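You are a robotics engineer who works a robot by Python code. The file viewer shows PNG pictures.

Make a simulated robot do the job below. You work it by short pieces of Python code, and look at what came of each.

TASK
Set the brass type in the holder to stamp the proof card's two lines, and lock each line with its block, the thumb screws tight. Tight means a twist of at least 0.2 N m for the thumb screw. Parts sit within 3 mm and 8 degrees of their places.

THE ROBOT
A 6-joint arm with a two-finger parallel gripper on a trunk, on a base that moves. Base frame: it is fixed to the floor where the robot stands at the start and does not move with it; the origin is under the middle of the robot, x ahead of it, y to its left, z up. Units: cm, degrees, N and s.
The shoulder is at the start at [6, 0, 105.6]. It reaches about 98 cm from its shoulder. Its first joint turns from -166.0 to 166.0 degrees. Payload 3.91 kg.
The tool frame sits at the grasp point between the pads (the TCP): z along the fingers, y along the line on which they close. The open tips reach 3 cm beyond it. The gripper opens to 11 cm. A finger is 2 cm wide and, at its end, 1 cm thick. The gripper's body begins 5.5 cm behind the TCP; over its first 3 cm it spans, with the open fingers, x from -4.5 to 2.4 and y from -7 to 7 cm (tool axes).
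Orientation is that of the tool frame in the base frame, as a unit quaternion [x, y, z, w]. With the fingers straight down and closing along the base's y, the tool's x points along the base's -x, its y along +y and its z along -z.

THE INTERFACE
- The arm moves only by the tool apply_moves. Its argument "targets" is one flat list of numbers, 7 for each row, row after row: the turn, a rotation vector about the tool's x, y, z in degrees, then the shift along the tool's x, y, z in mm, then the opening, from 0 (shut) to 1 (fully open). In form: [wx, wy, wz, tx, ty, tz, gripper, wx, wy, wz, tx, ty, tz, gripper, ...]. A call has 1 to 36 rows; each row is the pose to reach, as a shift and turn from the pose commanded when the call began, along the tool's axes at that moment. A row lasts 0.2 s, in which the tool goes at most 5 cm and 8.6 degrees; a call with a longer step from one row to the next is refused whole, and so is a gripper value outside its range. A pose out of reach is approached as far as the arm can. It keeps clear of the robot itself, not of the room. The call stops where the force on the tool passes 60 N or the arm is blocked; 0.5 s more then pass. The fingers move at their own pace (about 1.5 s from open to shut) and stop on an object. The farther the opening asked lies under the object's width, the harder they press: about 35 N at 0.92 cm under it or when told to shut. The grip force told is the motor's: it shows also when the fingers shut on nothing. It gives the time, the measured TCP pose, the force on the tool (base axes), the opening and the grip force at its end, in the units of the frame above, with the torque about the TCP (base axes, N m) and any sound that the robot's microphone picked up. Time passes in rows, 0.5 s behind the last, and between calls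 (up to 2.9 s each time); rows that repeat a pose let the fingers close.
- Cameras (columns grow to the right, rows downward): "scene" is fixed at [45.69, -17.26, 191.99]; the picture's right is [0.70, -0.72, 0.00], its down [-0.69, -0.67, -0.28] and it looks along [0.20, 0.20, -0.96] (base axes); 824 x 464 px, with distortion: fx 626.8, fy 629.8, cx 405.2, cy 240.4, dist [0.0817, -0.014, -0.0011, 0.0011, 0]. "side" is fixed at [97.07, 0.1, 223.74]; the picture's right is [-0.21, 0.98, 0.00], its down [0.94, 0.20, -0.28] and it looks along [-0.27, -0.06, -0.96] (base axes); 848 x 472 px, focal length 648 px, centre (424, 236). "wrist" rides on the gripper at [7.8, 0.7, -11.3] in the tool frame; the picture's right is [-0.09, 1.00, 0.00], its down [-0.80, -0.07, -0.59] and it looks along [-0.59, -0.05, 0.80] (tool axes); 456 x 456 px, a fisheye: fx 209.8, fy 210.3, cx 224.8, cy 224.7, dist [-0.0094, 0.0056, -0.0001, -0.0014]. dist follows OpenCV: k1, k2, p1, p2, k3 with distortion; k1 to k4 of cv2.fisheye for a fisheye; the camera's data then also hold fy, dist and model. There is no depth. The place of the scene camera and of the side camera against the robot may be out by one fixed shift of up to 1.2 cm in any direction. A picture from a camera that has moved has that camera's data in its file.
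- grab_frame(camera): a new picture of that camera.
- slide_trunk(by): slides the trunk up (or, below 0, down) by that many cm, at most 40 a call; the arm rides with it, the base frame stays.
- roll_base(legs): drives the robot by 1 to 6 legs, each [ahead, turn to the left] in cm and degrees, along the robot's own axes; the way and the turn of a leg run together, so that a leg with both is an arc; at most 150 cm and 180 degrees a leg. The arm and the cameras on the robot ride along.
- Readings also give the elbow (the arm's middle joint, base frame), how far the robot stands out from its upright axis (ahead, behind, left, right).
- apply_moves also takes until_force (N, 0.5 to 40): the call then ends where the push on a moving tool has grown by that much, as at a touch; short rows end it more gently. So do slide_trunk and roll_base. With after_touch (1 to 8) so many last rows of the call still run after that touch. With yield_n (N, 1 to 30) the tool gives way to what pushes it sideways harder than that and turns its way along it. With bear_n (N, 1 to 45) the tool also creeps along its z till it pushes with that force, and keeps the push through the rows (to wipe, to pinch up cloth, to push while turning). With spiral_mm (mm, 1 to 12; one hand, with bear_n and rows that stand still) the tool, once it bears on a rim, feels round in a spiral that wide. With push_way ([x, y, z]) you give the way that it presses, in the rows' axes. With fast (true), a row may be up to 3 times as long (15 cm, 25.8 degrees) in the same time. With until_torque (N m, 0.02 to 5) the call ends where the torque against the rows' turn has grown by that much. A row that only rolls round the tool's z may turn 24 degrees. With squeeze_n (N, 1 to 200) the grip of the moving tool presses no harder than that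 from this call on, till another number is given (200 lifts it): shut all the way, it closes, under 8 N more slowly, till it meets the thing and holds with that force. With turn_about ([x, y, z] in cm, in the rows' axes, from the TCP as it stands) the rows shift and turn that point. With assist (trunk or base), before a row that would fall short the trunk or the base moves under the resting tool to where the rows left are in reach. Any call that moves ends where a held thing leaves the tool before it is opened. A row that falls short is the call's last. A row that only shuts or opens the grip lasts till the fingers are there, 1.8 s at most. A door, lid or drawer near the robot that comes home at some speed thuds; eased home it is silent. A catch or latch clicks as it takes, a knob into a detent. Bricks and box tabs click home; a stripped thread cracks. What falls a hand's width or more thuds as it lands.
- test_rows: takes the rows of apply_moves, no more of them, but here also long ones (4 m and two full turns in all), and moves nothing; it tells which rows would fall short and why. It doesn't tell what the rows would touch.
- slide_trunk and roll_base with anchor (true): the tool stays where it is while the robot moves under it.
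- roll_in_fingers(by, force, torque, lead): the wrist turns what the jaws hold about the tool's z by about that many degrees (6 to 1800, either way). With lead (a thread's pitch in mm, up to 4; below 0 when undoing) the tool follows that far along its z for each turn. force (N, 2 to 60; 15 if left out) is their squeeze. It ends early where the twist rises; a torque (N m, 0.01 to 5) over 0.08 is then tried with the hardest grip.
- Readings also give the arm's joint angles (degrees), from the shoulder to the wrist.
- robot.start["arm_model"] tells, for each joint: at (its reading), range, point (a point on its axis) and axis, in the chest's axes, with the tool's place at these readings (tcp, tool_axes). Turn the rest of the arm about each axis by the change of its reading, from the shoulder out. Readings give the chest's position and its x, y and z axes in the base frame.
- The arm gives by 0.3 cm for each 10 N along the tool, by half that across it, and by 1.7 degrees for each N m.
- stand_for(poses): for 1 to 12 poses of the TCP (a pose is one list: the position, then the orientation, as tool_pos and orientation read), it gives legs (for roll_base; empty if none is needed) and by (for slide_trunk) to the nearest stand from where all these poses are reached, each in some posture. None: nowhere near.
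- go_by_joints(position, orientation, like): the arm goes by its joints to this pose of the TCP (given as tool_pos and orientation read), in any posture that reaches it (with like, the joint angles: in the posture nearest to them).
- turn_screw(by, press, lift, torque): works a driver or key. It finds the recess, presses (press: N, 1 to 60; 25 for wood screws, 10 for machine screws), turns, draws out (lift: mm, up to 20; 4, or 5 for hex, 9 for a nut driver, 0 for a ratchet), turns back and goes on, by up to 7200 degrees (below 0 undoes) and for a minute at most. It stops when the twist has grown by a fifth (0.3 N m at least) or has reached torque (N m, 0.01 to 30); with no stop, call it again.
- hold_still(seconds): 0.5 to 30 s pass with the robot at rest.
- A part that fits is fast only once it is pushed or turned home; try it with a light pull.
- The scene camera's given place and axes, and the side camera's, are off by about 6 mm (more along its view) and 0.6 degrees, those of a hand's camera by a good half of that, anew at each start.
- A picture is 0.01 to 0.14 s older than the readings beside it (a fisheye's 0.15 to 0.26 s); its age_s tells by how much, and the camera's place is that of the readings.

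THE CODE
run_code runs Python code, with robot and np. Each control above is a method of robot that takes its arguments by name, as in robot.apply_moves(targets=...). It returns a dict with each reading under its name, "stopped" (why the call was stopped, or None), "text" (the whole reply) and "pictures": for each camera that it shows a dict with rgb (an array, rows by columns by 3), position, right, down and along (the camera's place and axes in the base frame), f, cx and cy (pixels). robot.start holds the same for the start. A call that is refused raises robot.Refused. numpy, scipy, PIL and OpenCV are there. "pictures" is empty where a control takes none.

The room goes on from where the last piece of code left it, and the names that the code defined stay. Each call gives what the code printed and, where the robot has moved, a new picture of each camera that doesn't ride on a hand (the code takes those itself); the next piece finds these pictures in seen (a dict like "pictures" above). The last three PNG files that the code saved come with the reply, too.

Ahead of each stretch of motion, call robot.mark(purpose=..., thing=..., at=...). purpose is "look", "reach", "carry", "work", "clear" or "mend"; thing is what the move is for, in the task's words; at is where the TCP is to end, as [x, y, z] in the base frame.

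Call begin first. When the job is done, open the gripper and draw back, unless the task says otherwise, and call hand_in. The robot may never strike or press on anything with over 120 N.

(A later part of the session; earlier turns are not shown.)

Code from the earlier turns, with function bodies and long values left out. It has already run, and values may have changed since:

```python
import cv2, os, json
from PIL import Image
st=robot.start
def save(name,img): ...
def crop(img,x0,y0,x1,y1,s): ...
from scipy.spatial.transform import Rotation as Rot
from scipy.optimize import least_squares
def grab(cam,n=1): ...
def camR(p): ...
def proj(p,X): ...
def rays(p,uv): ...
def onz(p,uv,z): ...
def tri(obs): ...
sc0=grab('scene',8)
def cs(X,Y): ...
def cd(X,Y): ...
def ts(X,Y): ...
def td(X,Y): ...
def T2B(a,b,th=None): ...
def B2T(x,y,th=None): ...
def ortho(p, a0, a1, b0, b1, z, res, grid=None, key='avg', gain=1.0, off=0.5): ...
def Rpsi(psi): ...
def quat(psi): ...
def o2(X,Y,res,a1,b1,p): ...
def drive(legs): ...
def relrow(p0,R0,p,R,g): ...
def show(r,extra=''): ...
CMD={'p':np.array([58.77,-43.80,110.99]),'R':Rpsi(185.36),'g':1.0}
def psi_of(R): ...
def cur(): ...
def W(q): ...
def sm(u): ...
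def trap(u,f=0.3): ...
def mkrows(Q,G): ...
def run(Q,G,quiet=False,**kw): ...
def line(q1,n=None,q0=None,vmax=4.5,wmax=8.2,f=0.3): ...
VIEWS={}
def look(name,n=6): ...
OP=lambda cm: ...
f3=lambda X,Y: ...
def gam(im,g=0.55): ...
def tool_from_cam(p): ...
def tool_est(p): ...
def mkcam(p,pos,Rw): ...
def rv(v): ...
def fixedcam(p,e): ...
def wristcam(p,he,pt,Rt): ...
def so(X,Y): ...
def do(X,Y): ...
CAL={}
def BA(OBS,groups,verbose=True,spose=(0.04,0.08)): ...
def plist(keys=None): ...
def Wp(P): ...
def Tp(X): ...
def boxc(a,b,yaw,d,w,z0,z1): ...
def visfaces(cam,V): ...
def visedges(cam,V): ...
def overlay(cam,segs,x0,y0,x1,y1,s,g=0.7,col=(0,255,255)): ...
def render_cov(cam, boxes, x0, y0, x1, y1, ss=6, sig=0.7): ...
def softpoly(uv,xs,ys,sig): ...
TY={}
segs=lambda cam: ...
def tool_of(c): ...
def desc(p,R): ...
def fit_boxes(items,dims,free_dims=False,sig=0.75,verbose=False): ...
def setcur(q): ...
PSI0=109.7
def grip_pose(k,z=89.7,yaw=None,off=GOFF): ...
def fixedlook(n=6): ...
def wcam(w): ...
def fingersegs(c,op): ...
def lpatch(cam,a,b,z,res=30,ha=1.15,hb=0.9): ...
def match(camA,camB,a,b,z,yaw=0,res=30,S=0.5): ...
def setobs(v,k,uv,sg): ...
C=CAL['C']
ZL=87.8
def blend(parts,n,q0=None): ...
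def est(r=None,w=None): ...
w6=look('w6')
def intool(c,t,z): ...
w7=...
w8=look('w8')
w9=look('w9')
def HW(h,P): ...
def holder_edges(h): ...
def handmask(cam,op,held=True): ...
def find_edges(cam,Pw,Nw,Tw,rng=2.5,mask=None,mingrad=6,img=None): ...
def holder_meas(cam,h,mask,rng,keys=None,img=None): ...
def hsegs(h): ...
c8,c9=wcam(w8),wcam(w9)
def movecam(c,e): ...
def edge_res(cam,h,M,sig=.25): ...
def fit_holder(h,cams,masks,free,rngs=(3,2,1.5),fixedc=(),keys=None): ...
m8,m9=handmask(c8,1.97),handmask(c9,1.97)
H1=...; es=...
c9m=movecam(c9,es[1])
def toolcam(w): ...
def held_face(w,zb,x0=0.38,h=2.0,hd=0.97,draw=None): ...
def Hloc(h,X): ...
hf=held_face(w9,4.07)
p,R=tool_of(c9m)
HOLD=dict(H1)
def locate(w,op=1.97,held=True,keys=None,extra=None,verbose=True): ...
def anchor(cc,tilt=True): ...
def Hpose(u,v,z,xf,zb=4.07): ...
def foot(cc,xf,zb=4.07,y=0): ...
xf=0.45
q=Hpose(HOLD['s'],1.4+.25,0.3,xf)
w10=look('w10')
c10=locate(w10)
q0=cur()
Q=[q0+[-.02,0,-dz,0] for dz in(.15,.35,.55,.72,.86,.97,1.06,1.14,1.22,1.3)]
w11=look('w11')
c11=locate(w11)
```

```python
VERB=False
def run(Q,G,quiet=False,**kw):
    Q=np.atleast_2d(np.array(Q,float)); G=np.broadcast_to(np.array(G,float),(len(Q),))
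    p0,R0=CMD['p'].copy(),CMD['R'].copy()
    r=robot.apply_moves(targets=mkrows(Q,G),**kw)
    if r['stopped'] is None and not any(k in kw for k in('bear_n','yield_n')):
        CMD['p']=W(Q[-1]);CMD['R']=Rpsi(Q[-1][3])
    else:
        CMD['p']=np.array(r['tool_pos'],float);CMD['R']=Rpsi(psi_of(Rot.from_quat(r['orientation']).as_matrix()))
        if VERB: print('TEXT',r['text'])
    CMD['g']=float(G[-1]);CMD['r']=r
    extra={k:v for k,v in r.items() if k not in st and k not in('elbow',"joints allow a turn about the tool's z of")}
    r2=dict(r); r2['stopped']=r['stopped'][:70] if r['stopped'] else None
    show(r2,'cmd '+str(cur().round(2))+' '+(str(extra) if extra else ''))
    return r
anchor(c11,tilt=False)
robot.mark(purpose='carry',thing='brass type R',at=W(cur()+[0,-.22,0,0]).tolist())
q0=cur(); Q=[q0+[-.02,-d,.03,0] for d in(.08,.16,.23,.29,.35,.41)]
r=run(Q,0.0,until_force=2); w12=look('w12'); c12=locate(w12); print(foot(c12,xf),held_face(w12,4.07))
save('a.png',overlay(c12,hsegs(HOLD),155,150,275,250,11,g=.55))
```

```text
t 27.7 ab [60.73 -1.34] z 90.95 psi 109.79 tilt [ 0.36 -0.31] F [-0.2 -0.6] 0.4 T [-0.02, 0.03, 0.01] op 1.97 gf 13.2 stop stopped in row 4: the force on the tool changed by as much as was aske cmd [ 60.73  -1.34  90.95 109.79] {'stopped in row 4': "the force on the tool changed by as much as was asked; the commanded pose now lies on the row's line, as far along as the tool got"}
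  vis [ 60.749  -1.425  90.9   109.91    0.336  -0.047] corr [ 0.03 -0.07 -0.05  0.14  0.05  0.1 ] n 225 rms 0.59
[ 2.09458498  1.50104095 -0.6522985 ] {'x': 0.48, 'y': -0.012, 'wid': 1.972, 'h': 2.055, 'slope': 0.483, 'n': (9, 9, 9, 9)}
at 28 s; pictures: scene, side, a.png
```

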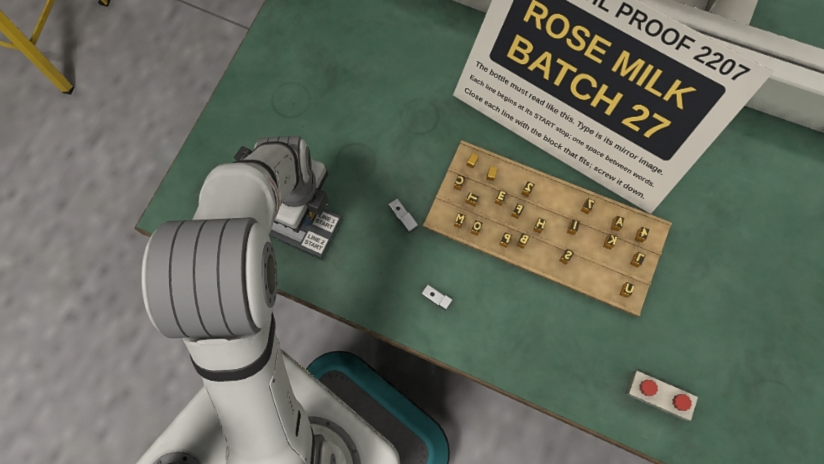

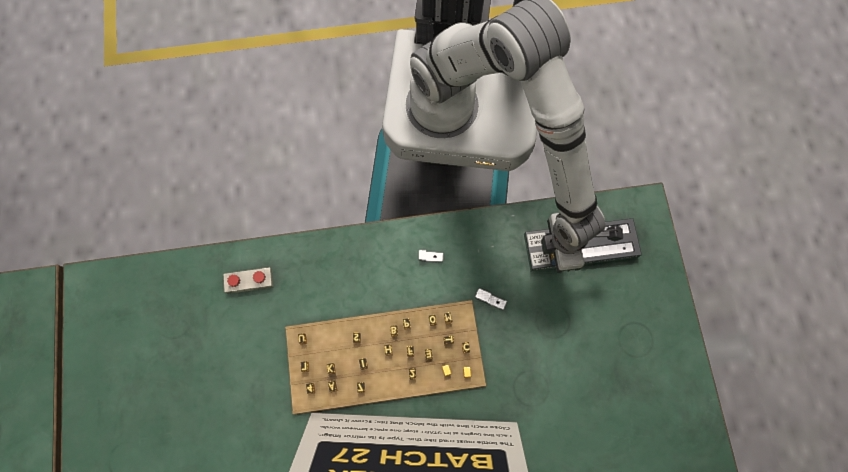

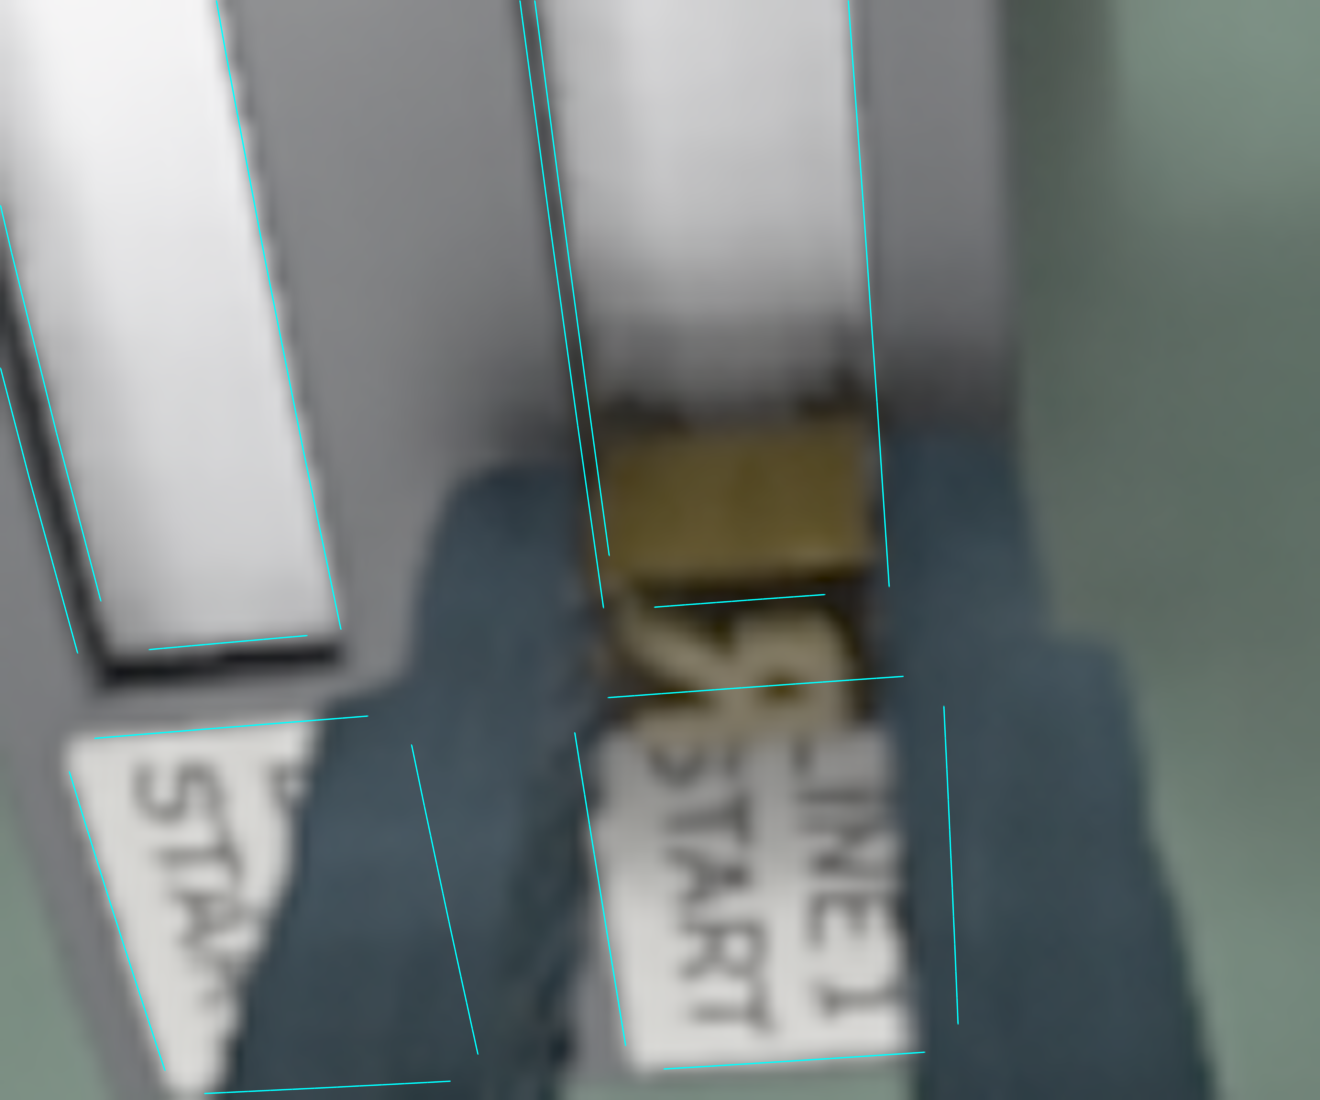

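```python
ZF=85.76; GOFF=0.42; SET={1:[],2:[]}
def nrows(d,fr=1.0,v=4.2,w=7.8,mn=6):
    return max(mn,int(np.ceil(max(np.hypot(d[0],d[1])/v,abs(d[3])/w)*1.5/fr)))
def arc(q1,ztop,t_up=3,t_lead=2,t_dn=4,t_tail=2,q0=None,f=.3):
    """rise, travel and come down on one flowing path (times in rows)"""
    q0=cur() if q0 is None else np.array(q0,float); q1=np.array(q1,float); d=q1-q0
    nt=max(5,int(np.ceil(max(np.hypot(d[0],d[1])/4.2,abs(d[3])/8.2)/(1-f)))); n=t_lead+nt+t_tail; k=np.arange(1,n+1)
    Q=np.tile(q0,(n,1)); s=trap((k-t_lead)/nt,f); Q[:,[0,1,3]]+=s[:,None]*d[[0,1,3]]
    Q[:,2]+=sm(k/(t_up+1))*(ztop-q0[2])+sm((k-(n-t_dn-1))/(t_dn+1))*(q1[2]-ztop)
    return Q
NAME=lambda k:'space' if k.startswith('sp') else 'brass type '+k
def leave_and_hover(k,yaw,op=3.4,zh=92.3,zg=89.78,rel=3.0,ztop=94.2,off=GOFF):
    g=grip_pose(k,z=zg,yaw=yaw,off=off); h=g.copy(); h[2]=zh
    robot.mark(purpose='reach',thing=NAME(k),at=W(g).tolist())
    q0=cur(); Q=arc(h,ztop); G=np.r_[[OP(rel)]*3,[OP(op)]*(len(Q)-3)]
    run(np.vstack([q0,Q]),np.r_[OP(rel),G])
def see_type(k,name,dims=None,ztop=87.68):
    w=look(name); c=wcam(w); dims=np.array([1.9,1.34,85.85,87.6]) if dims is None else dims; t=np.array(TY[k],float)
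    for i in range(3): t=fit_boxes({k:(*t,[c])},dims)[0][k]
    print(k,'seen',t.round(2),'was',np.round(TY[k],2),'tool',desc(*tool_of(c)).round(2))
    save('a.png',overlay(c,visedges(c,boxc(*t,2.0,1.4,ZF,ztop)),150,110,310,262,6))
    return c,t
SET[1].append(('R',1.48))
anchor(c12,tilt=False)
TY['sp1'][:2]=B2T(*CAL['X']['sp1'][:2]);TY['sp2'][:2]=B2T(*CAL['X']['sp2'][:2])
it={k:(*TY[k],[C['sc'],C['sd']]) for k in('O','M','E','C','T','L')}
print({k:v.round(2) for k,v in fit_boxes(it,np.array([1.9,1.34,85.85,87.6]),sig=.6)[0].items()})
leave_and_hover('O',0)
cO,tO=see_type('O','hO')
# S against the card's S
Sp=ortho(C['w4'],TY['S'][0]-1.3,TY['S'][0]+1.3,TY['S'][1]-1.3,TY['S'][1]+1.3,ZL,150,gain=1.6)
Sp=cv2.warpAffine(Sp,cv2.getRotationMatrix2D((195,195),8.8,1),(390,390))[:,::-1]
src=np.float32([[440+333/4,83/4],[440+970/4,437/4],[440+266/4,222/4],[440+835/4,553/4]]); 
Hm=cv2.getPerspectiveTransform(src,np.float32([[50,330],[2050,330],[150,730],[1830,730]]))
card=cv2.warpPerspective(sc0['rgb'],Hm,(900,390),flags=cv2.INTER_CUBIC)
save('b.png',np.hstack([Sp,Sp[::-1,::-1],card[:,400:900]]))
```

```text
{'O': array([ 70.94, -29.33,   9.02]), 'M': array([ 70.91, -26.02,   5.81]), 'E': array([ 77.88, -31.13,   4.51]), 'C': array([ 77.65, -23.31,  -1.14]), 'T': array([ 75.53, -26.56,  88.64]), 'L': array([ 77.15, -56.85,  -3.12])}
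t 31.4 ab [ 71.1  -29.14] z 92.42 psi 109.95 tilt [ 0.1  -0.35] F [-0.5  0.7] 0.3 T [0.01, 0.01, 0.03] op 3.42 gf 0.0 stop None cmd [ 71.  -29.   92.3 109.7] 
O seen [ 70.98 -29.44   2.89] was [ 71.   -29.42   0.  ] tool [ 71.06 -29.08  92.44 109.9    0.15  -0.25]
at 31 s; pictures: scene, side, a.png, b.png
```

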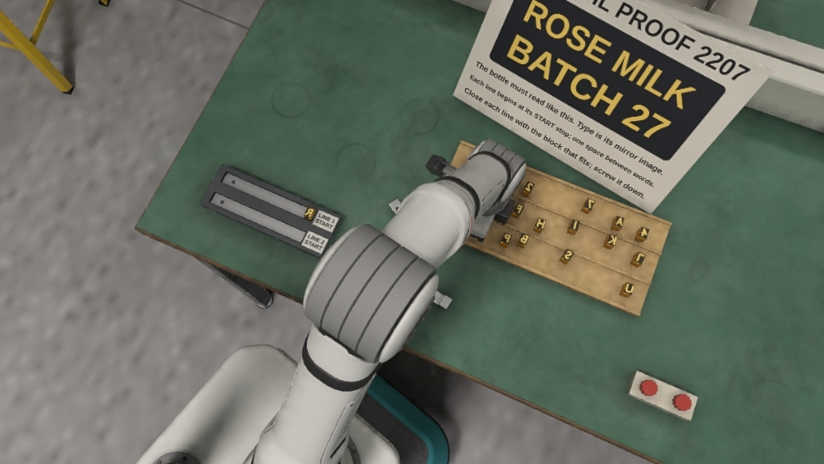

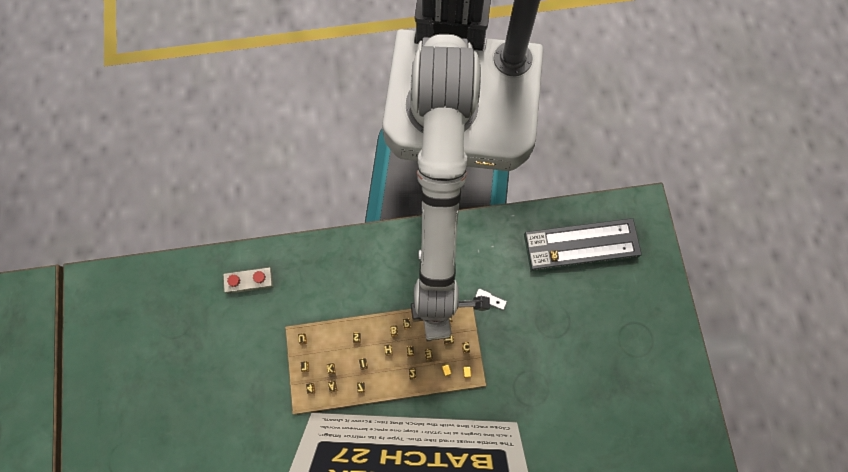

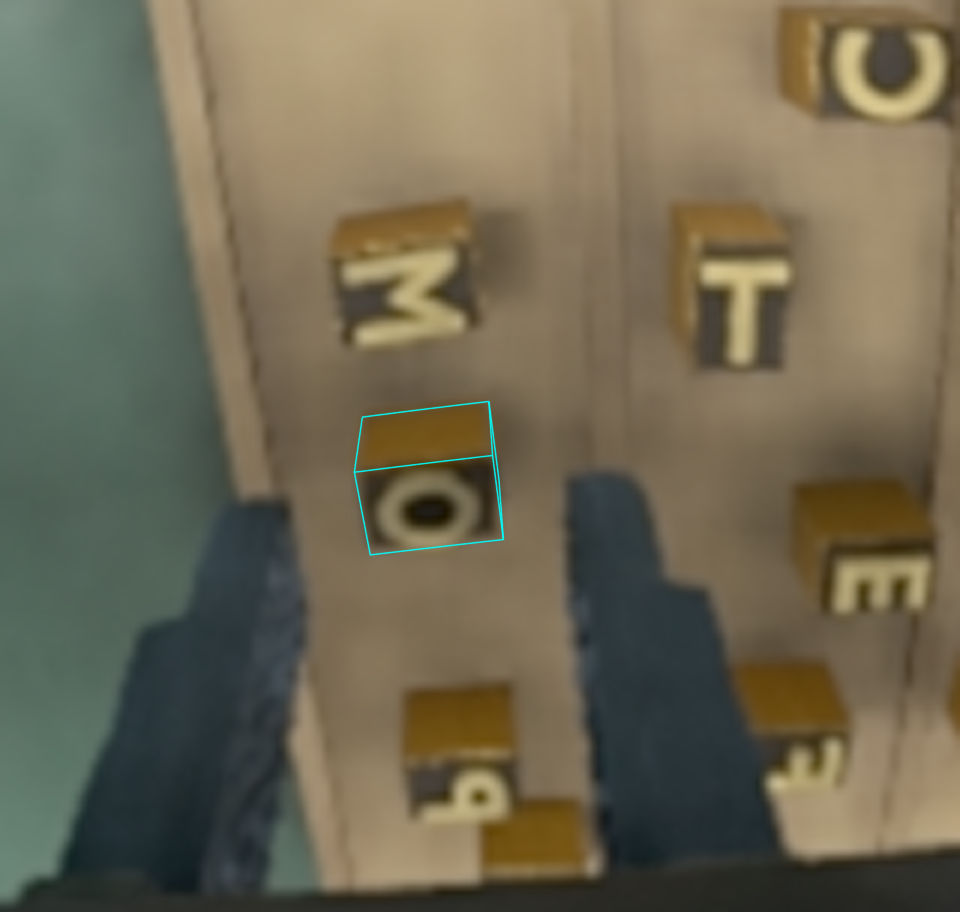

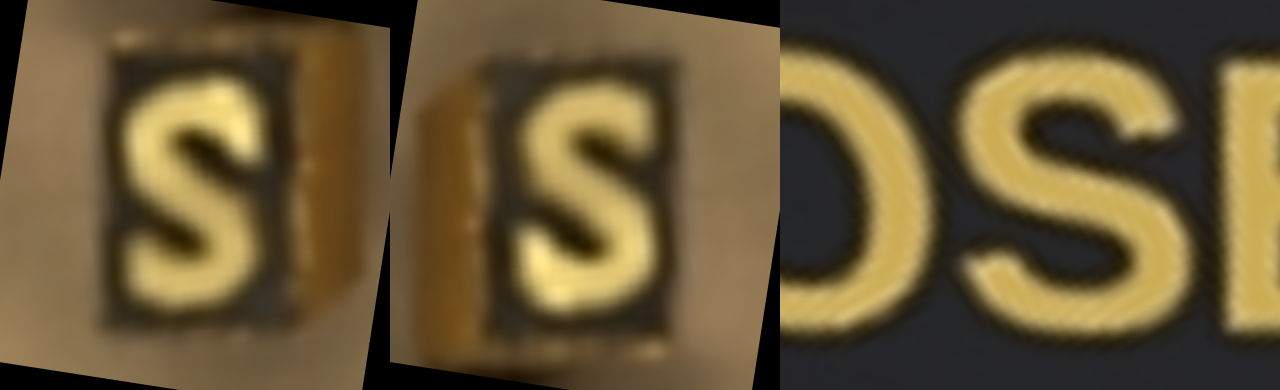

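```python
def take(k,c,t,zg=89.78,yaw=None,op=3.4,off=GOFF,tilt=True):
    TY[k]=list(t); y=t[2] if yaw is None else yaw
    g=grip_pose(k,z=zg,yaw=y,off=off)
    p,R=tool_of(c); now=desc(p,R); q=cur(); setcur(q+0.7*(now[:4]-q))
    robot.mark(purpose='reach',thing=NAME(k),at=W(g).tolist())
    d=g-cur(); Q=blend([([d[0],d[1],0,d[3]],0,.6),([0,0,d[2],0],0,1)],4)
    r=run(np.vstack([Q,g,g]),[OP(op)]*5+[0.0],squeeze_n=7)
    w=look('g'+k); zb=tool_est(w)[0][2]-ZF
    hf=held_face(w,zb,x0=.7-off,h=(1.5 if k.startswith('sp') else 2.0),draw='a.png'); print('zb %.2f'%zb,hf)
    return r,zb,hf
r,zb,hf=take('O',cO,tO)
ims=[]
for v in('w3','w4'):
    a,b=B2T(*CAL['X']['S'][:2]); Sp=ortho(C[v],a-1.3,a+1.3,b-1.3,b+1.3,ZL,150).astype(np.float32)
    Sp=cv2.warpAffine(Sp,cv2.getRotationMatrix2D((195,195),10,1),(390,390))[:,::-1]
    L=Sp[...,1]-0.3*Sp[...,2]; mx=cv2.GaussianBlur(cv2.dilate(L,np.ones((41,41))),(0,0),12); mn=np.percentile(L[80:310,120:270],5)
    N=np.clip((L-mn)/(mx-mn),0,1); ims.append(np.dstack([N,N[::-1,::-1],N[::-1,::-1]])); ims.append(np.dstack([N>.55]*3))
save('b.png',(np.hstack(ims)*255).astype(np.uint8))
```

```text
t 34.2 ab [ 71.23 -28.95] z 89.83 psi 112.43 tilt [-0.02 -0.16] F [-0.3 -0.1] -0.2 T [-0.01, 0.01, 0.0] op 1.94 gf 9.8 stop None cmd [ 70.96 -29.02  89.78 112.59] {'mean force': [0.06, -0.02, 0.17]}
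zb 4.14 {'x': 0.238, 'y': -0.017, 'wid': 2.0, 'h': np.float64(1.955), 'slope': 0.428, 'n': (9, 9, 9, 9)}
at 34 s; pictures: scene, side, a.png, b.png
```

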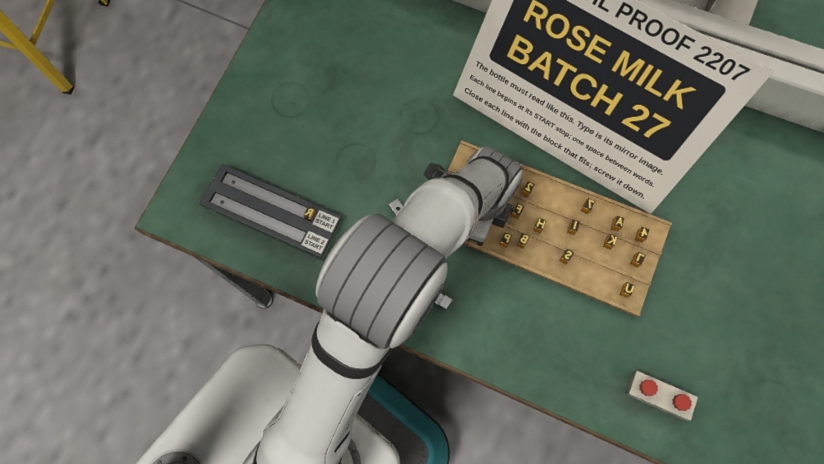

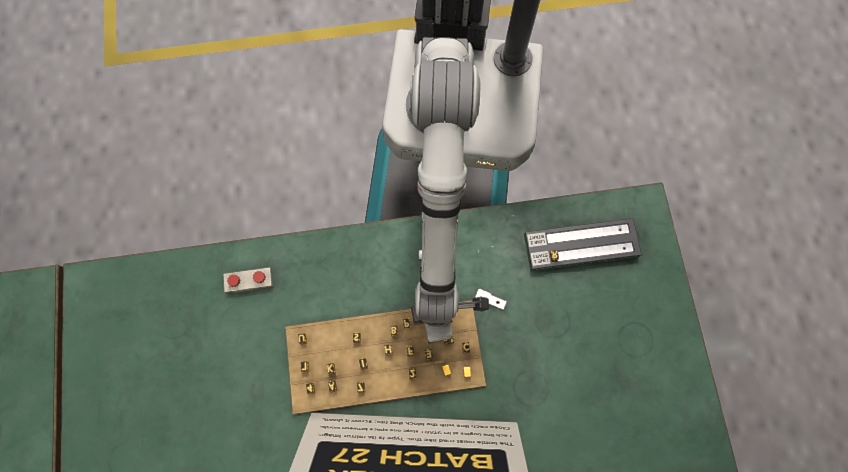

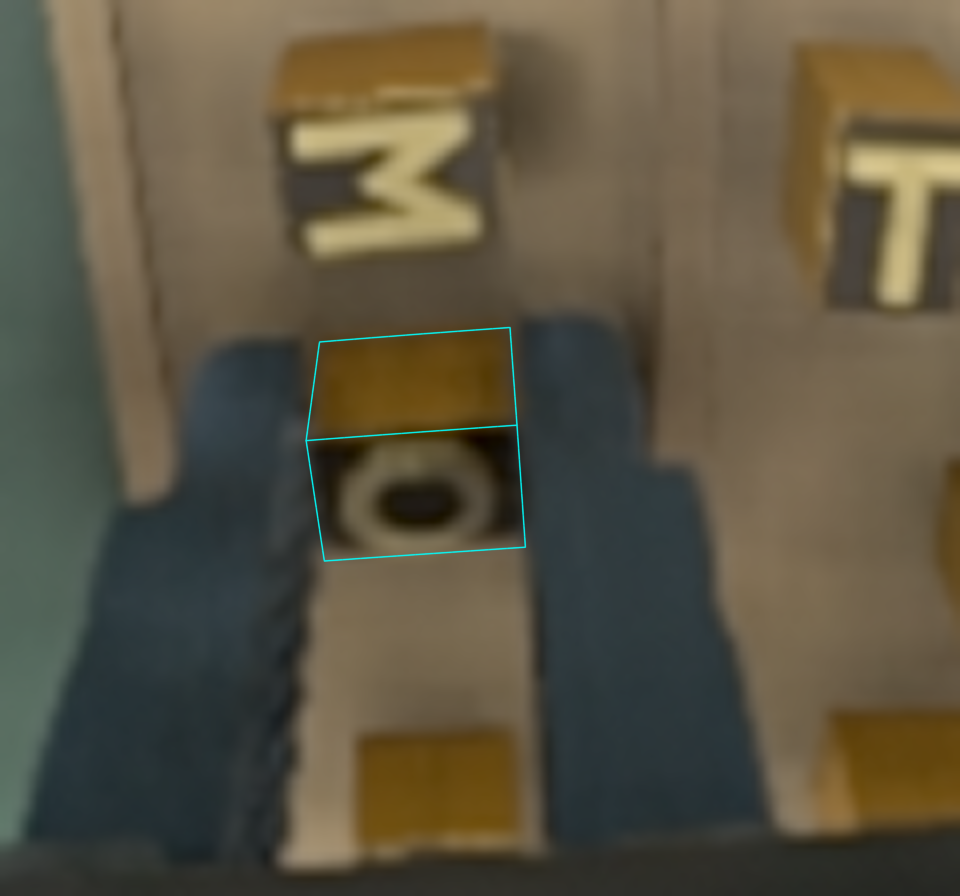

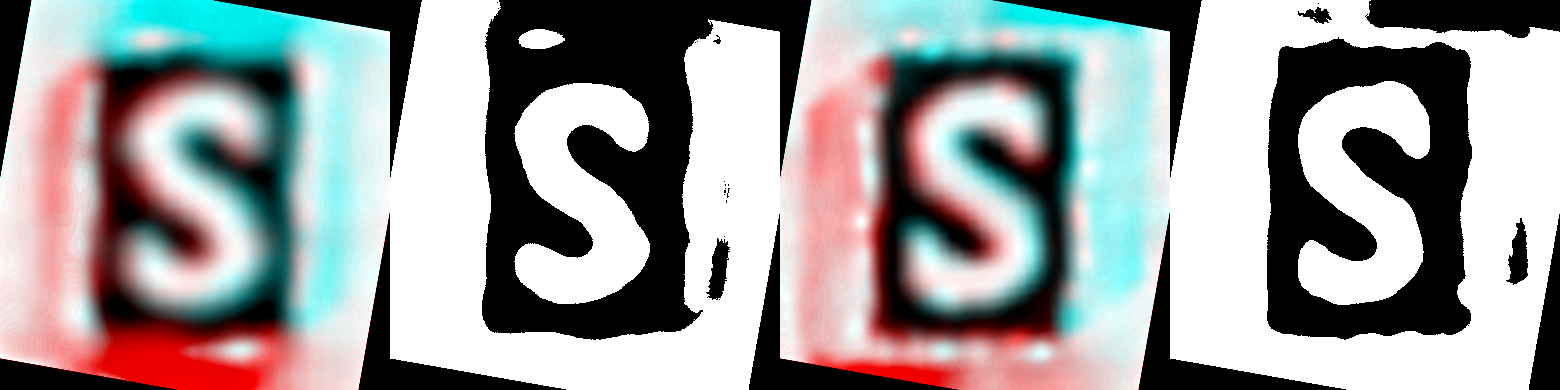

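```python
TW=1.4
def setmask(c):
    m=np.zeros((456,456),np.uint8)
    for li,sg in((1,1),(2,-1)):
        if SET[li]:
            P=[[sg*HOLD['s']+i,v,z] for i in(-1.15,1.15) for v in(-.1,SET[li][-1][1]+.25) for z in(-.8,1.5)]
            for v0 in np.arange(-.1,SET[li][-1][1],1.0):
                P=[[sg*HOLD['s']+i,v,z] for i in(-1.15,1.15) for v in(v0,min(v0+1.3,SET[li][-1][1]+.25)) for z in(-.8,1.5)]
                cv2.fillConvexPoly(m,cv2.convexHull(proj(c,HW(HOLD,P)).astype(np.int32)),1)
    return cv2.dilate(m,np.ones((5,5),np.uint8))
def U(li): return HOLD['s']*(1 if li==1 else -1)
def vend(li): return SET[li][-1][1] if SET[li] else 0.05
ST={}
def carry(k,li,zb,xf,gap=.45,ztop=94.6,hh=2.0):
    q=Hpose(U(li),vend(li)+TW+gap,.4,xf,zb)
    robot.mark(purpose='carry',thing=NAME(k),at=W(Hpose(U(li),vend(li)+TW,-.65,xf,zb)).tolist())
    r=run(arc(q,ztop,t_dn=4,t_tail=3),0.0,squeeze_n=15)
    w=look('p'+k); c=locate(w,extra=setmask); hf=held_face(w,zb,x0=xf,h=hh); f=foot(c,hf['x'],zb,hf['y'])
    print('  held',hf,'foot',f.round(3),'du %.3f'%(f[0]-U(li)),'gap %.2f'%(f[1]-TW-vend(li)))
    save('a.png',overlay(c,hsegs(HOLD),150,130,280,262,8,g=.55))
    ST.update(k=k,li=li,zb=zb,xf=hf['x'],y=hf['y'],c=c,f=f,hh=hh,r=r)
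    return c,hf,f
carry('O',1,zb,hf['x']);
```

```text
t 37.9 ab [60.77  0.76] z 92.09 psi 109.95 tilt [ 0.07 -0.09] F [-0.5 -0. ] 0.3 T [-0.02, 0.0, 0.0] op 1.93 gf 13.8 stop None cmd [ 60.77   0.61  92.02 109.8 ] 
  vis [ 60.817   0.674  92.005 110.004   0.056   0.592] corr [ 0.04 -0.09 -0.04  0.67 -0.01  0.05] n 246 rms 0.85
  held {'x': 0.265, 'y': -0.02, 'wid': 2.011, 'h': np.float64(1.996), 'slope': 2.123, 'n': (9, 9, 9, 9)} foot [2.127 3.461 0.389] du 0.031 gap 0.58
at 38 s; pictures: scene, side, a.png
```

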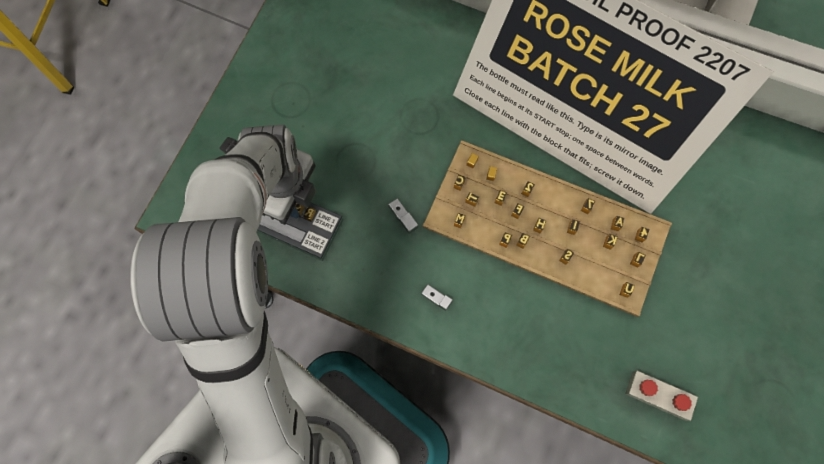

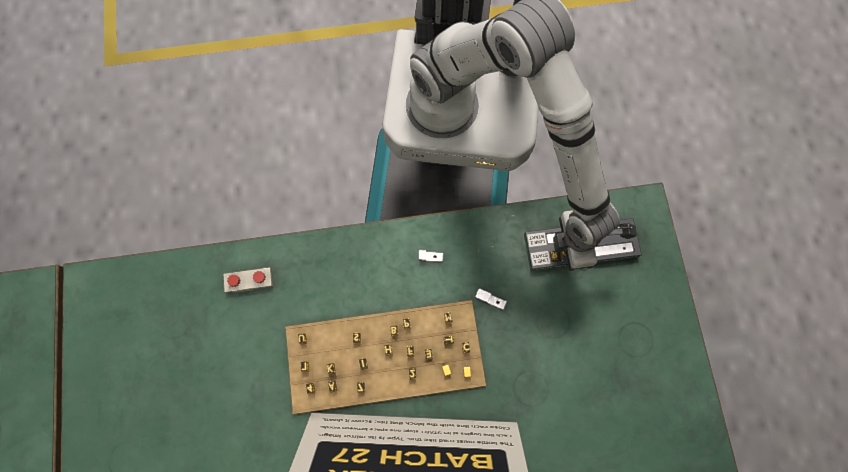

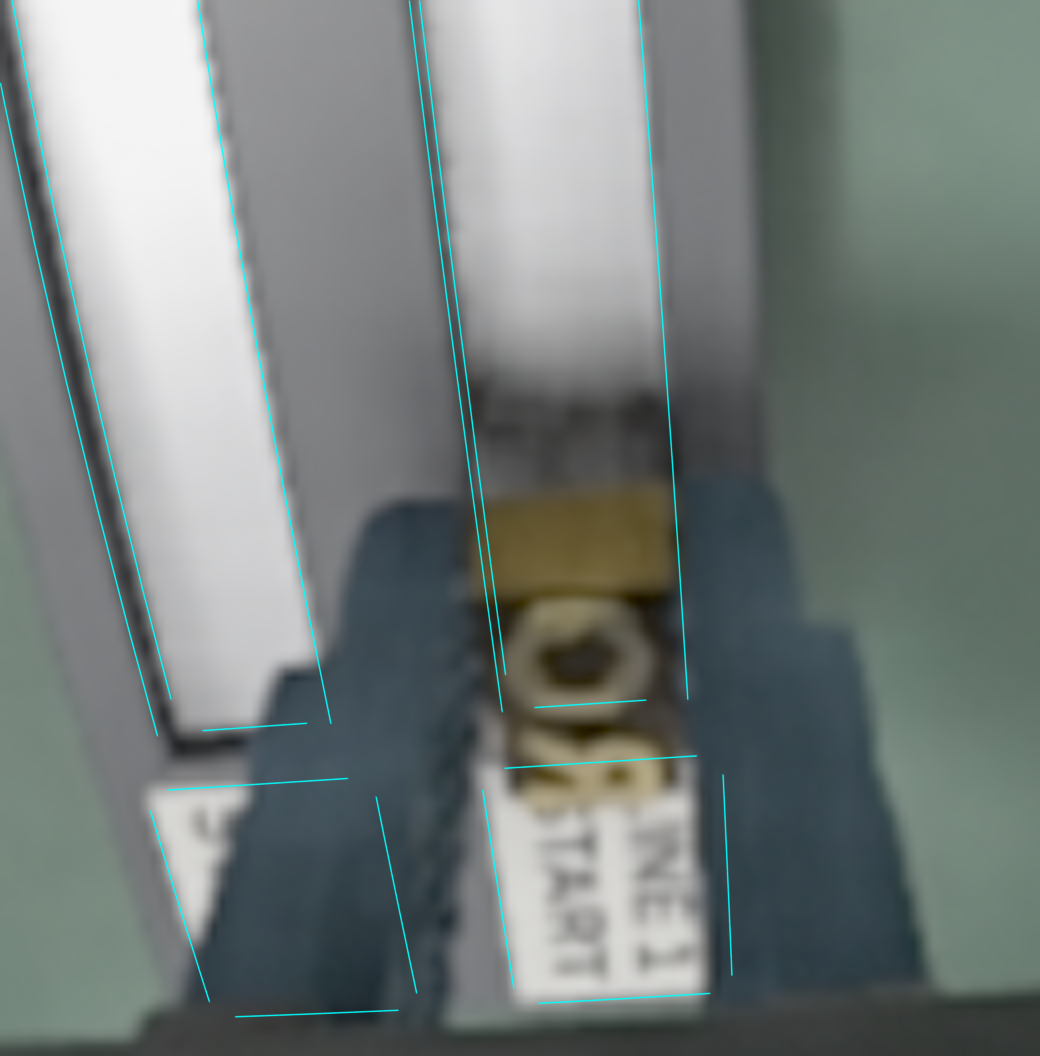

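```python
HV=['w8','w9','w10','w11','w12','pO']; HM={}
def vmask(v,c):
    if v not in HM: HM[v]=handmask(c,1.97)|(setmask(c) if v[0]=='p' else 0)
    return HM[v]
def refit(HV,extra=True):
    h=dict(HOLD); cams=[wcam(VIEWS[v]) for v in HV]; masks=[vmask(v,c) for v,c in zip(HV,cams)]
    free=['a','b','yaw','zt','dep','s','hw','L','lv0','lv1','lw','hv','hr','bias']; nf=len(free)
    def adj(c,k):
        p,R=tool_of(c); d=dict(c); d['f']=c['f']*(1+k[0]);d['fy']=c['fy']*(1+k[0]); d['dist']=c['dist']+[k[1],0,0,0]
        Rw=camR(c)@(R@rv(k[2:5])@R.T).T; d.update(right=Rw[0],down=Rw[1],along=Rw[2]); return d
    x=np.r_[[h[k] for k in free],np.zeros(5),np.zeros(6*len(cams))]
    pri=np.array([.005,.005,.15,.15,.15])*(1 if extra else 1e-3)
    for rng in(2.5,1.5,1.5):
        h.update(zip(free,x[:nf]))
        Ms=[holder_meas(adj(movecam(c,e),x[nf:nf+5]),h,m,rng) for c,e,m in zip(cams,x[nf+5:].reshape(-1,6),masks)]
        def res(x):
            g=dict(h);g.update(zip(free,x[:nf])); ee=x[nf+5:].reshape(-1,6)
            return np.concatenate([edge_res(adj(movecam(c,e),x[nf:nf+5]),g,M) for c,e,M in zip(cams,ee,Ms)]+[(ee/[.06,.05,.04,.08,.08,.08]).ravel(),x[nf:nf+5]/pri,[(g['L']-18.3)/.1]])
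        s=least_squares(res,x,loss='soft_l1',x_scale='jac'); x=s.x
    h.update(zip(free,x[:nf]))
    print({k:round(float(v),3) for k,v in h.items()},'k',x[nf:nf+5].round(4),'cost',round(s.cost,1)); print(x[nf+5:].reshape(-1,6).round(2))
    return h,x[nf:nf+5]
Ha,ka=refit(HV,False); Hb,kb=refit(HV,True)
save('a.png',overlay(ST['c'],hsegs(HOLD),70,0,280,140,6,g=.8))
```

```text
{'a': 58.636, 'b': -2.506, 'yaw': -0.001, 'zt': 87.439, 'dep': 0.714, 's': 2.1, 'hw': 1.091, 'L': 18.277, 'ow': 4.15, 'v0': -4.5, 'lv0': -0.271, 'lv1': -4.239, 'lw': 1.486, 'hv': 16.393, 'hr': 0.3, 'bias': -0.442} k [-0. -0.  0.  0. -0.] cost 177.6
[[-0.05 -0.04 -0.    0.03 -0.07 -0.02]
 [-0.02  0.06  0.04  0.16  0.01 -0.06]
 [ 0.09  0.02 -0.02  0.26 -0.01 -0.  ]
 [ 0.    0.03  0.02  0.29  0.03  0.01]
 [-0.01 -0.05 -0.02  0.11  0.01  0.03]
 [ 0.01 -0.02 -0.    0.14  0.04  0.04]]
{'a': 58.666, 'b': -2.363, 'yaw': 0.112, 'zt': 87.449, 'dep': 0.672, 's': 2.094, 'hw': 1.089, 'L': 18.308, 'ow': 4.15, 'v0': -4.5, 'lv0': -0.27, 'lv1': -4.225, 'lw': 1.483, 'hv': 16.385, 'hr': 0.294, 'bias': -0.522} k [ 0.0036 -0.0063  0.004   0.4194 -0.0216] cost 151.7
[[-0.04 -0.03 -0.03 -0.03 -0.07 -0.03]
 [-0.02  0.05  0.05  0.   -0.   -0.06]
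 [ 0.09  0.02 -0.01  0.03 -0.01  0.01]
 [ 0.    0.03  0.03  0.04  0.03  0.02]
 [-0.01 -0.08 -0.02 -0.02  0.01  0.01]
 [ 0.01 -0.01  0.    0.03  0.03  0.05]]
at 38 s; pictures: a.png
```

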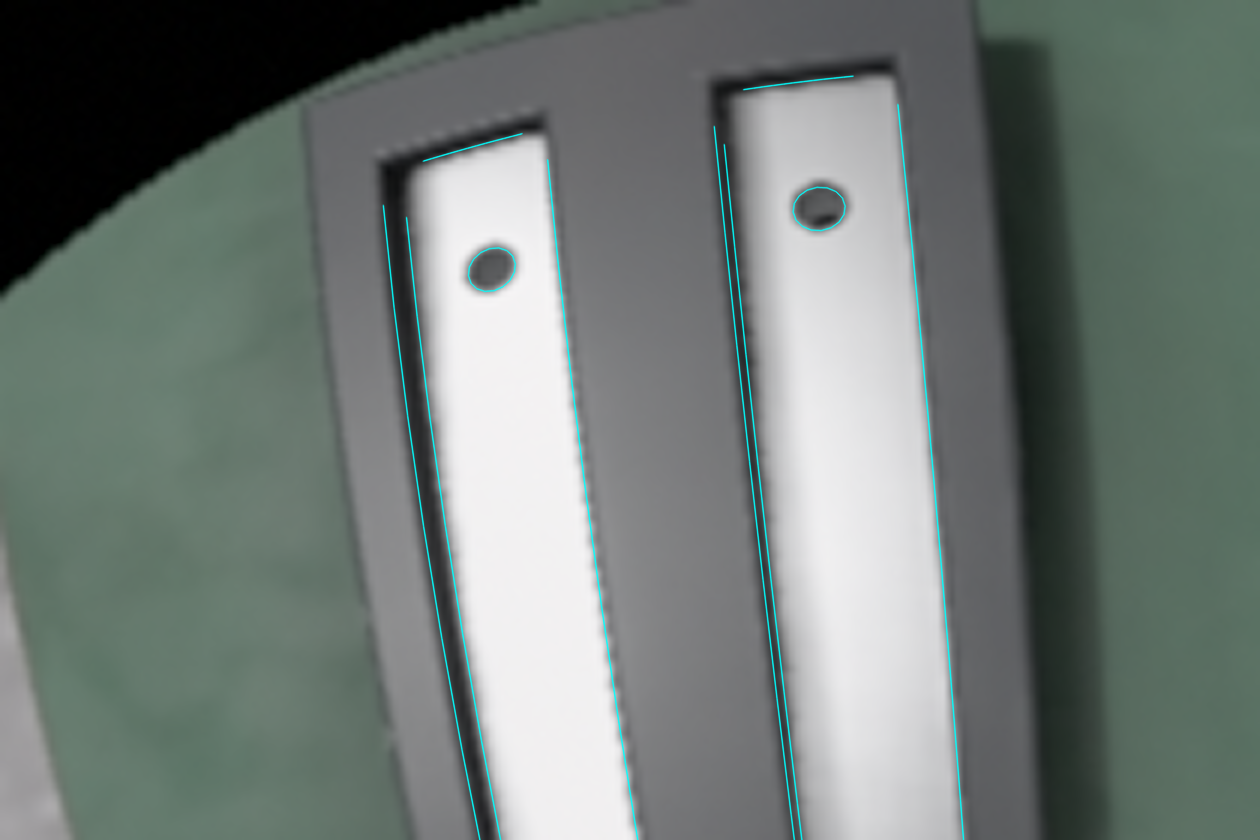

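```python
HOLD=dict(Ha); ZC=-0.63
def seat(depth=-0.56,force=2.5,over=.3,tw=None):
    tw=TW if tw is None else tw
    k,li,zb,xf=ST['k'],ST['li'],ST['zb'],ST['xf']; c=ST['c']; f=foot(c,xf,zb,ST['y'])
    anchor(c,tilt=False); q0=cur(); gap=f[1]-tw-vend(li); du=U(li)-f[0]; dps=PSI0+HOLD['yaw']-q0[3]
    dv=-(gap-.28) if gap>.28 else (0 if gap>.18 else .22-gap); dz=depth-f[2]
    Q=[]
    if abs(du)>.12 or dv>0: Q.append(q0+[du,max(dv,0),-.03,dps])
    Q+=[q0+[du,dv*s1 if dv<0 else dv,dz*s2,dps] for s1,s2 in((.3,.15),(.7,.42),(1,.7),(1,.92))]; nd=len(Q)
    rest=gap+dv
    Q+=[q0+[du,dv-d,dz,dps] for d in np.r_[.03,np.arange(.14,rest+over+.05,.1)]]
    r=run(Q,0.0,until_force=force)
    w=look('s'+k); c2=locate(w,extra=setmask); hf=held_face(w,zb,x0=xf,h=ST['hh']); f2=foot(c2,hf['x'],zb,hf['y'])
    print('  rows down',nd,'of',len(Q),'held',hf,'foot',f2.round(3),'du %.3f'%(f2[0]-U(li)),'pitch %.2f'%(f2[1]-vend(li)))
    save('a.png',overlay(c2,hsegs(HOLD),150,130,280,262,8,g=.55))
    ST.update(c=c2,f=f2,r=r,hf=hf); anchor(c2,tilt=False)
    return r,f2
ST['c']=locate(VIEWS['pO'],extra=setmask); print(foot(ST['c'],ST['xf'],ST['zb'],ST['y']))
print('R was',foot(locate(w12),.48))
seat();
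```

```text
vis [ 60.788   0.744  92.041 109.988  -0.007   0.106] corr [ 0.01 -0.02 -0.01  0.19  0.05  0.03] n 242 rms 0.48
[2.13050821 3.52302121 0.46517273]
  vis [ 60.712  -1.413  90.925 109.836   0.366  -0.029] corr [-0.01 -0.06 -0.03  0.15  0.02  0.02] n 223 rms 0.47
R was [ 2.10119125  1.57126505 -0.58421161]
t 40.0 ab [60.82 -0.03] z 90.98 psi 109.54 tilt [ 0.04 -0.25] F [-0.7 -0.3] 0.4 T [0.01, 0.02, 0.01] op 1.93 gf 13.5 stop stopped in row 8: the force on the tool changed by as much as was aske cmd [ 60.82  -0.03  90.98 109.54] {'stopped in row 8': "the force on the tool changed by as much as was asked; the commanded pose now lies on the row's line, as far along as the tool got"}
  vis [ 60.744   0.129  90.918 109.513  -0.021   0.303] corr [-0.05  0.07 -0.01  0.44  0.03 -0.05] n 232 rms 0.47
  rows down 4 of 10 held {'x': 0.276, 'y': -0.011, 'wid': 2.006, 'h': np.float64(2.071), 'slope': 1.099, 'n': (9, 8, 9, 9)} foot [ 2.096  2.933 -0.656] du -0.004 pitch 1.45
at 40 s; pictures: scene, side, a.png
```

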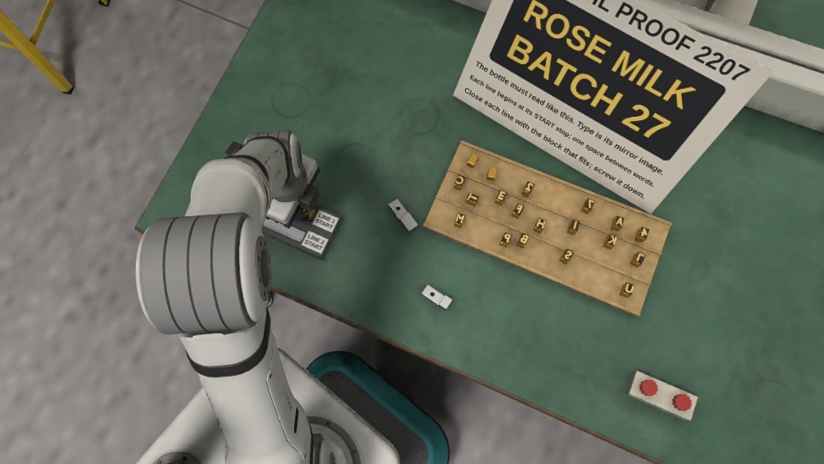

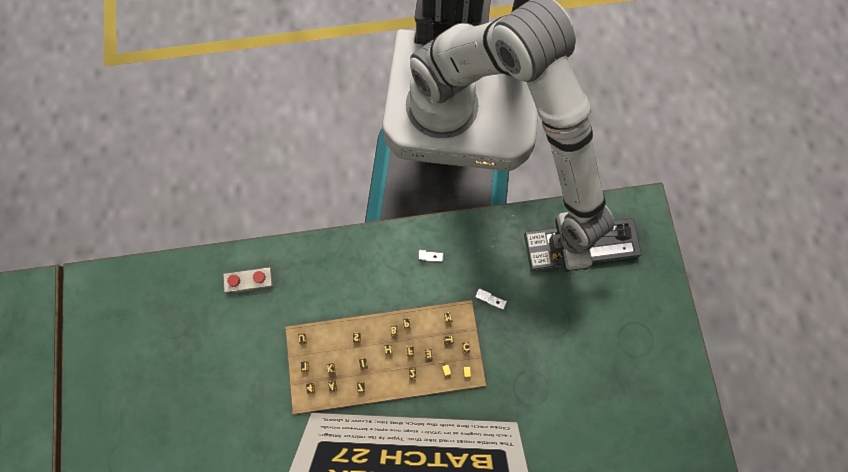

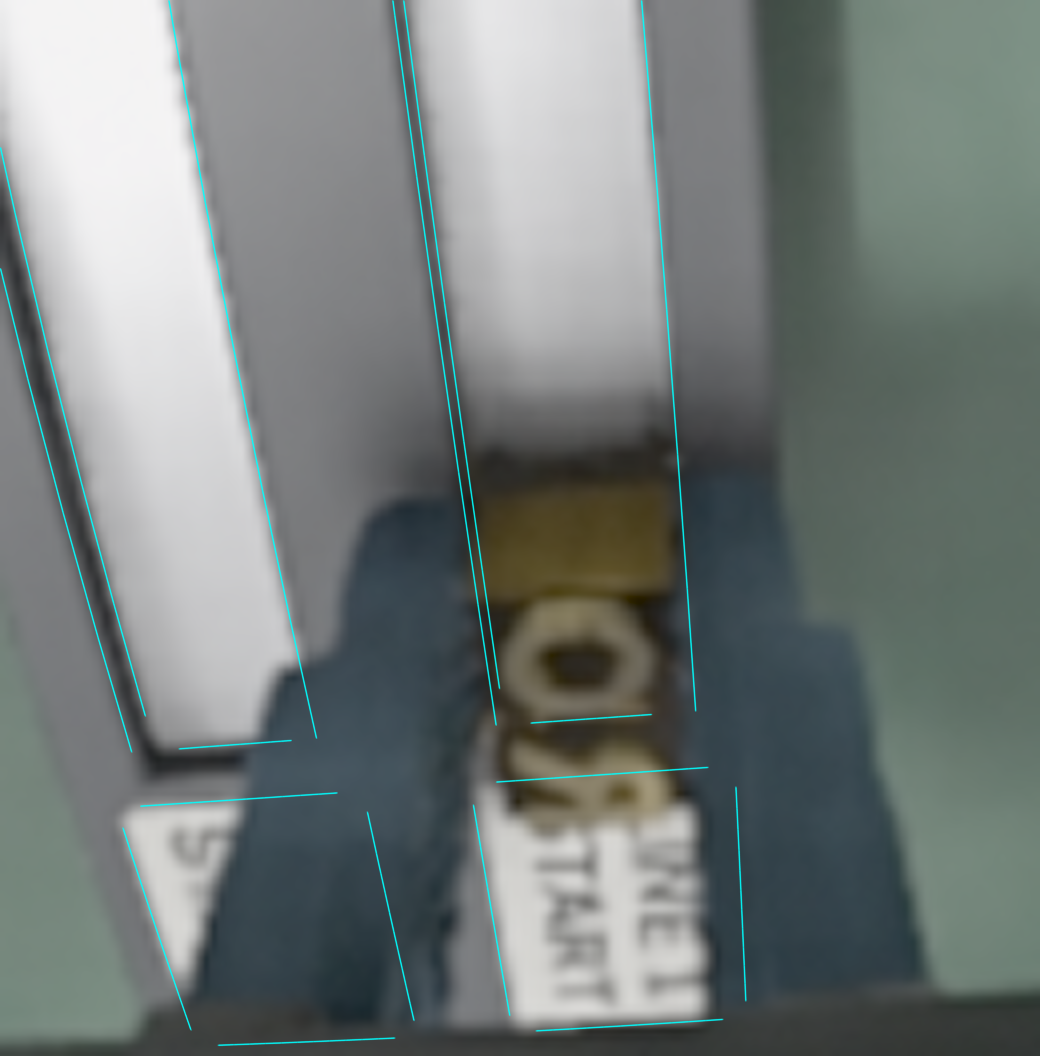

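```python
import shutil
def commit():
    f=ST['f']; assert f[2]<-.45 and abs(f[0]-U(ST['li']))<.15 and abs(f[1]-vend(ST['li'])-TW)<.2,('not seated',f)
    SET[ST['li']].append((ST['k'],float(f[1])))
def montage(names,out='m.png'):
    ims=[np.array(Image.open(n)) for n in names]; ims=[cv2.resize(i,(int(i.shape[1]*520/i.shape[0]),520),interpolation=cv2.INTER_AREA) for i in ims]
    save(out,np.hstack(ims))
def fetch(k,turn=0,op=3.4,zg=89.72,off=GOFF,dims=None,ztop=87.68,zh=92.3):
    leave_and_hover(k,TY[k][2]+turn,op=op,zh=zh,off=off)
    c,t=see_type(k,'h'+k,dims,ztop); shutil.copy('a.png','h.png')
    assert np.abs(t[:2]-TY[k][:2]).max()<.45 and abs(t[2]-TY[k][2])<10,'not where expected'
    r,zb,hf=take(k,c,t,zg=zg,yaw=t[2]+turn,op=op,off=off); shutil.copy('a.png','g.png')
    assert 1.85<r['opening']<2.08 and r['grip_force']>3,'no grip'
    return zb,hf['x']
def put(k,li,zb,xf,hh=2.0):
    c,hf,f=carry(k,li,zb,xf,hh=hh); shutil.copy('a.png','p.png')
    assert 1.85<ST['r']['opening']<2.08 and abs(hf['x']-xf)<.15 and abs(hf['y'])<.1 and f[2]>.05,'check the hold'
    seat(); montage(['h.png','g.png','a.png'])
SET[1]=[('R',1.53)]
commit()
zb,xf=fetch('S'); put('S',1,zb,xf)
```

```text
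t 44.7 ab [ 72.65 -45.23] z 92.49 psi 100.71 tilt [ 0.16 -0.04] F [-0.3  0.1] -0.7 T [-0.01, 0.01, 0.04] op 3.42 gf 0.0 stop None cmd [ 72.71 -45.18  92.3  100.85] 
S seen [ 72.55 -45.5   -7.52] was [ 72.64 -45.6   -8.85] tool [ 72.61 -45.15  92.51 100.7    0.23  -0.02]
t 47.1 ab [ 72.7  -45.18] z 89.83 psi 102.02 tilt [0.1  0.06] F [-1.2 -0. ] 1.1 T [-0.03, -0.02, -0.01] op 1.96 gf 6.8 stop None cmd [ 72.61 -45.09  89.72 102.18] {'mean force': [0.05, 0.18, -0.25]}
zb 3.99 {'x': 0.232, 'y': 0.026, 'wid': 2.042, 'h': np.float64(1.968), 'slope': 0.197, 'n': (9, 9, 9, 9)}
t 51.8 ab [60.76  2.06] z 91.62 psi 109.79 tilt [ 0.07 -0.09] F [-0.5 -0. ] -0.2 T [0.02, -0.04, -0.01] op 1.94 gf 13.0 stop None cmd [ 60.74   2.04  91.83 109.7 ] 
  vis [ 60.684   2.033  91.876 109.781  -0.058   0.136] corr [-0.04 -0.1   0.26  0.29  0.07  0.01] n 229 rms 0.47
  held {'x': 0.268, 'y': -0.026, 'wid': 1.95, 'h': np.float64(2.092), 'slope': -1.124, 'n': (9, 9, 9, 9)} foot [2.017 4.817 0.442] du -0.083 gap 0.48
t 52.9 ab [60.84  1.98] z 91.45 psi 109.79 tilt [ 0.07 -0.09] F [-0.9 -0.4] -1.0 T [-0.04, 0.06, 0.0] op 1.94 gf 12.8 stop stopped in row 3: the force on the tool changed by as much as was aske cmd [ 60.84   1.98  91.45 109.79] {'stopped in row 3': "the force on the tool changed by as much as was asked; the commanded pose now lies on the row's line, as far along as the tool got"}
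  vis [ 60.802   1.979  91.443 109.747   0.024   0.179] corr [-0.04  0.05 -0.    0.34  0.04 -0.08] n 226 rms 0.45
  rows down 4 of 10 held {'x': 0.272, 'y': -0.031, 'wid': 1.947, 'h': np.float64(2.074), 'slope': 0.283, 'n': (9, 9, 9, 9)} foot [2.137 4.77  0.009] du 0.037 pitch 1.84
at 53 s; pictures: scene, side, p.png, a.png, m.png
```

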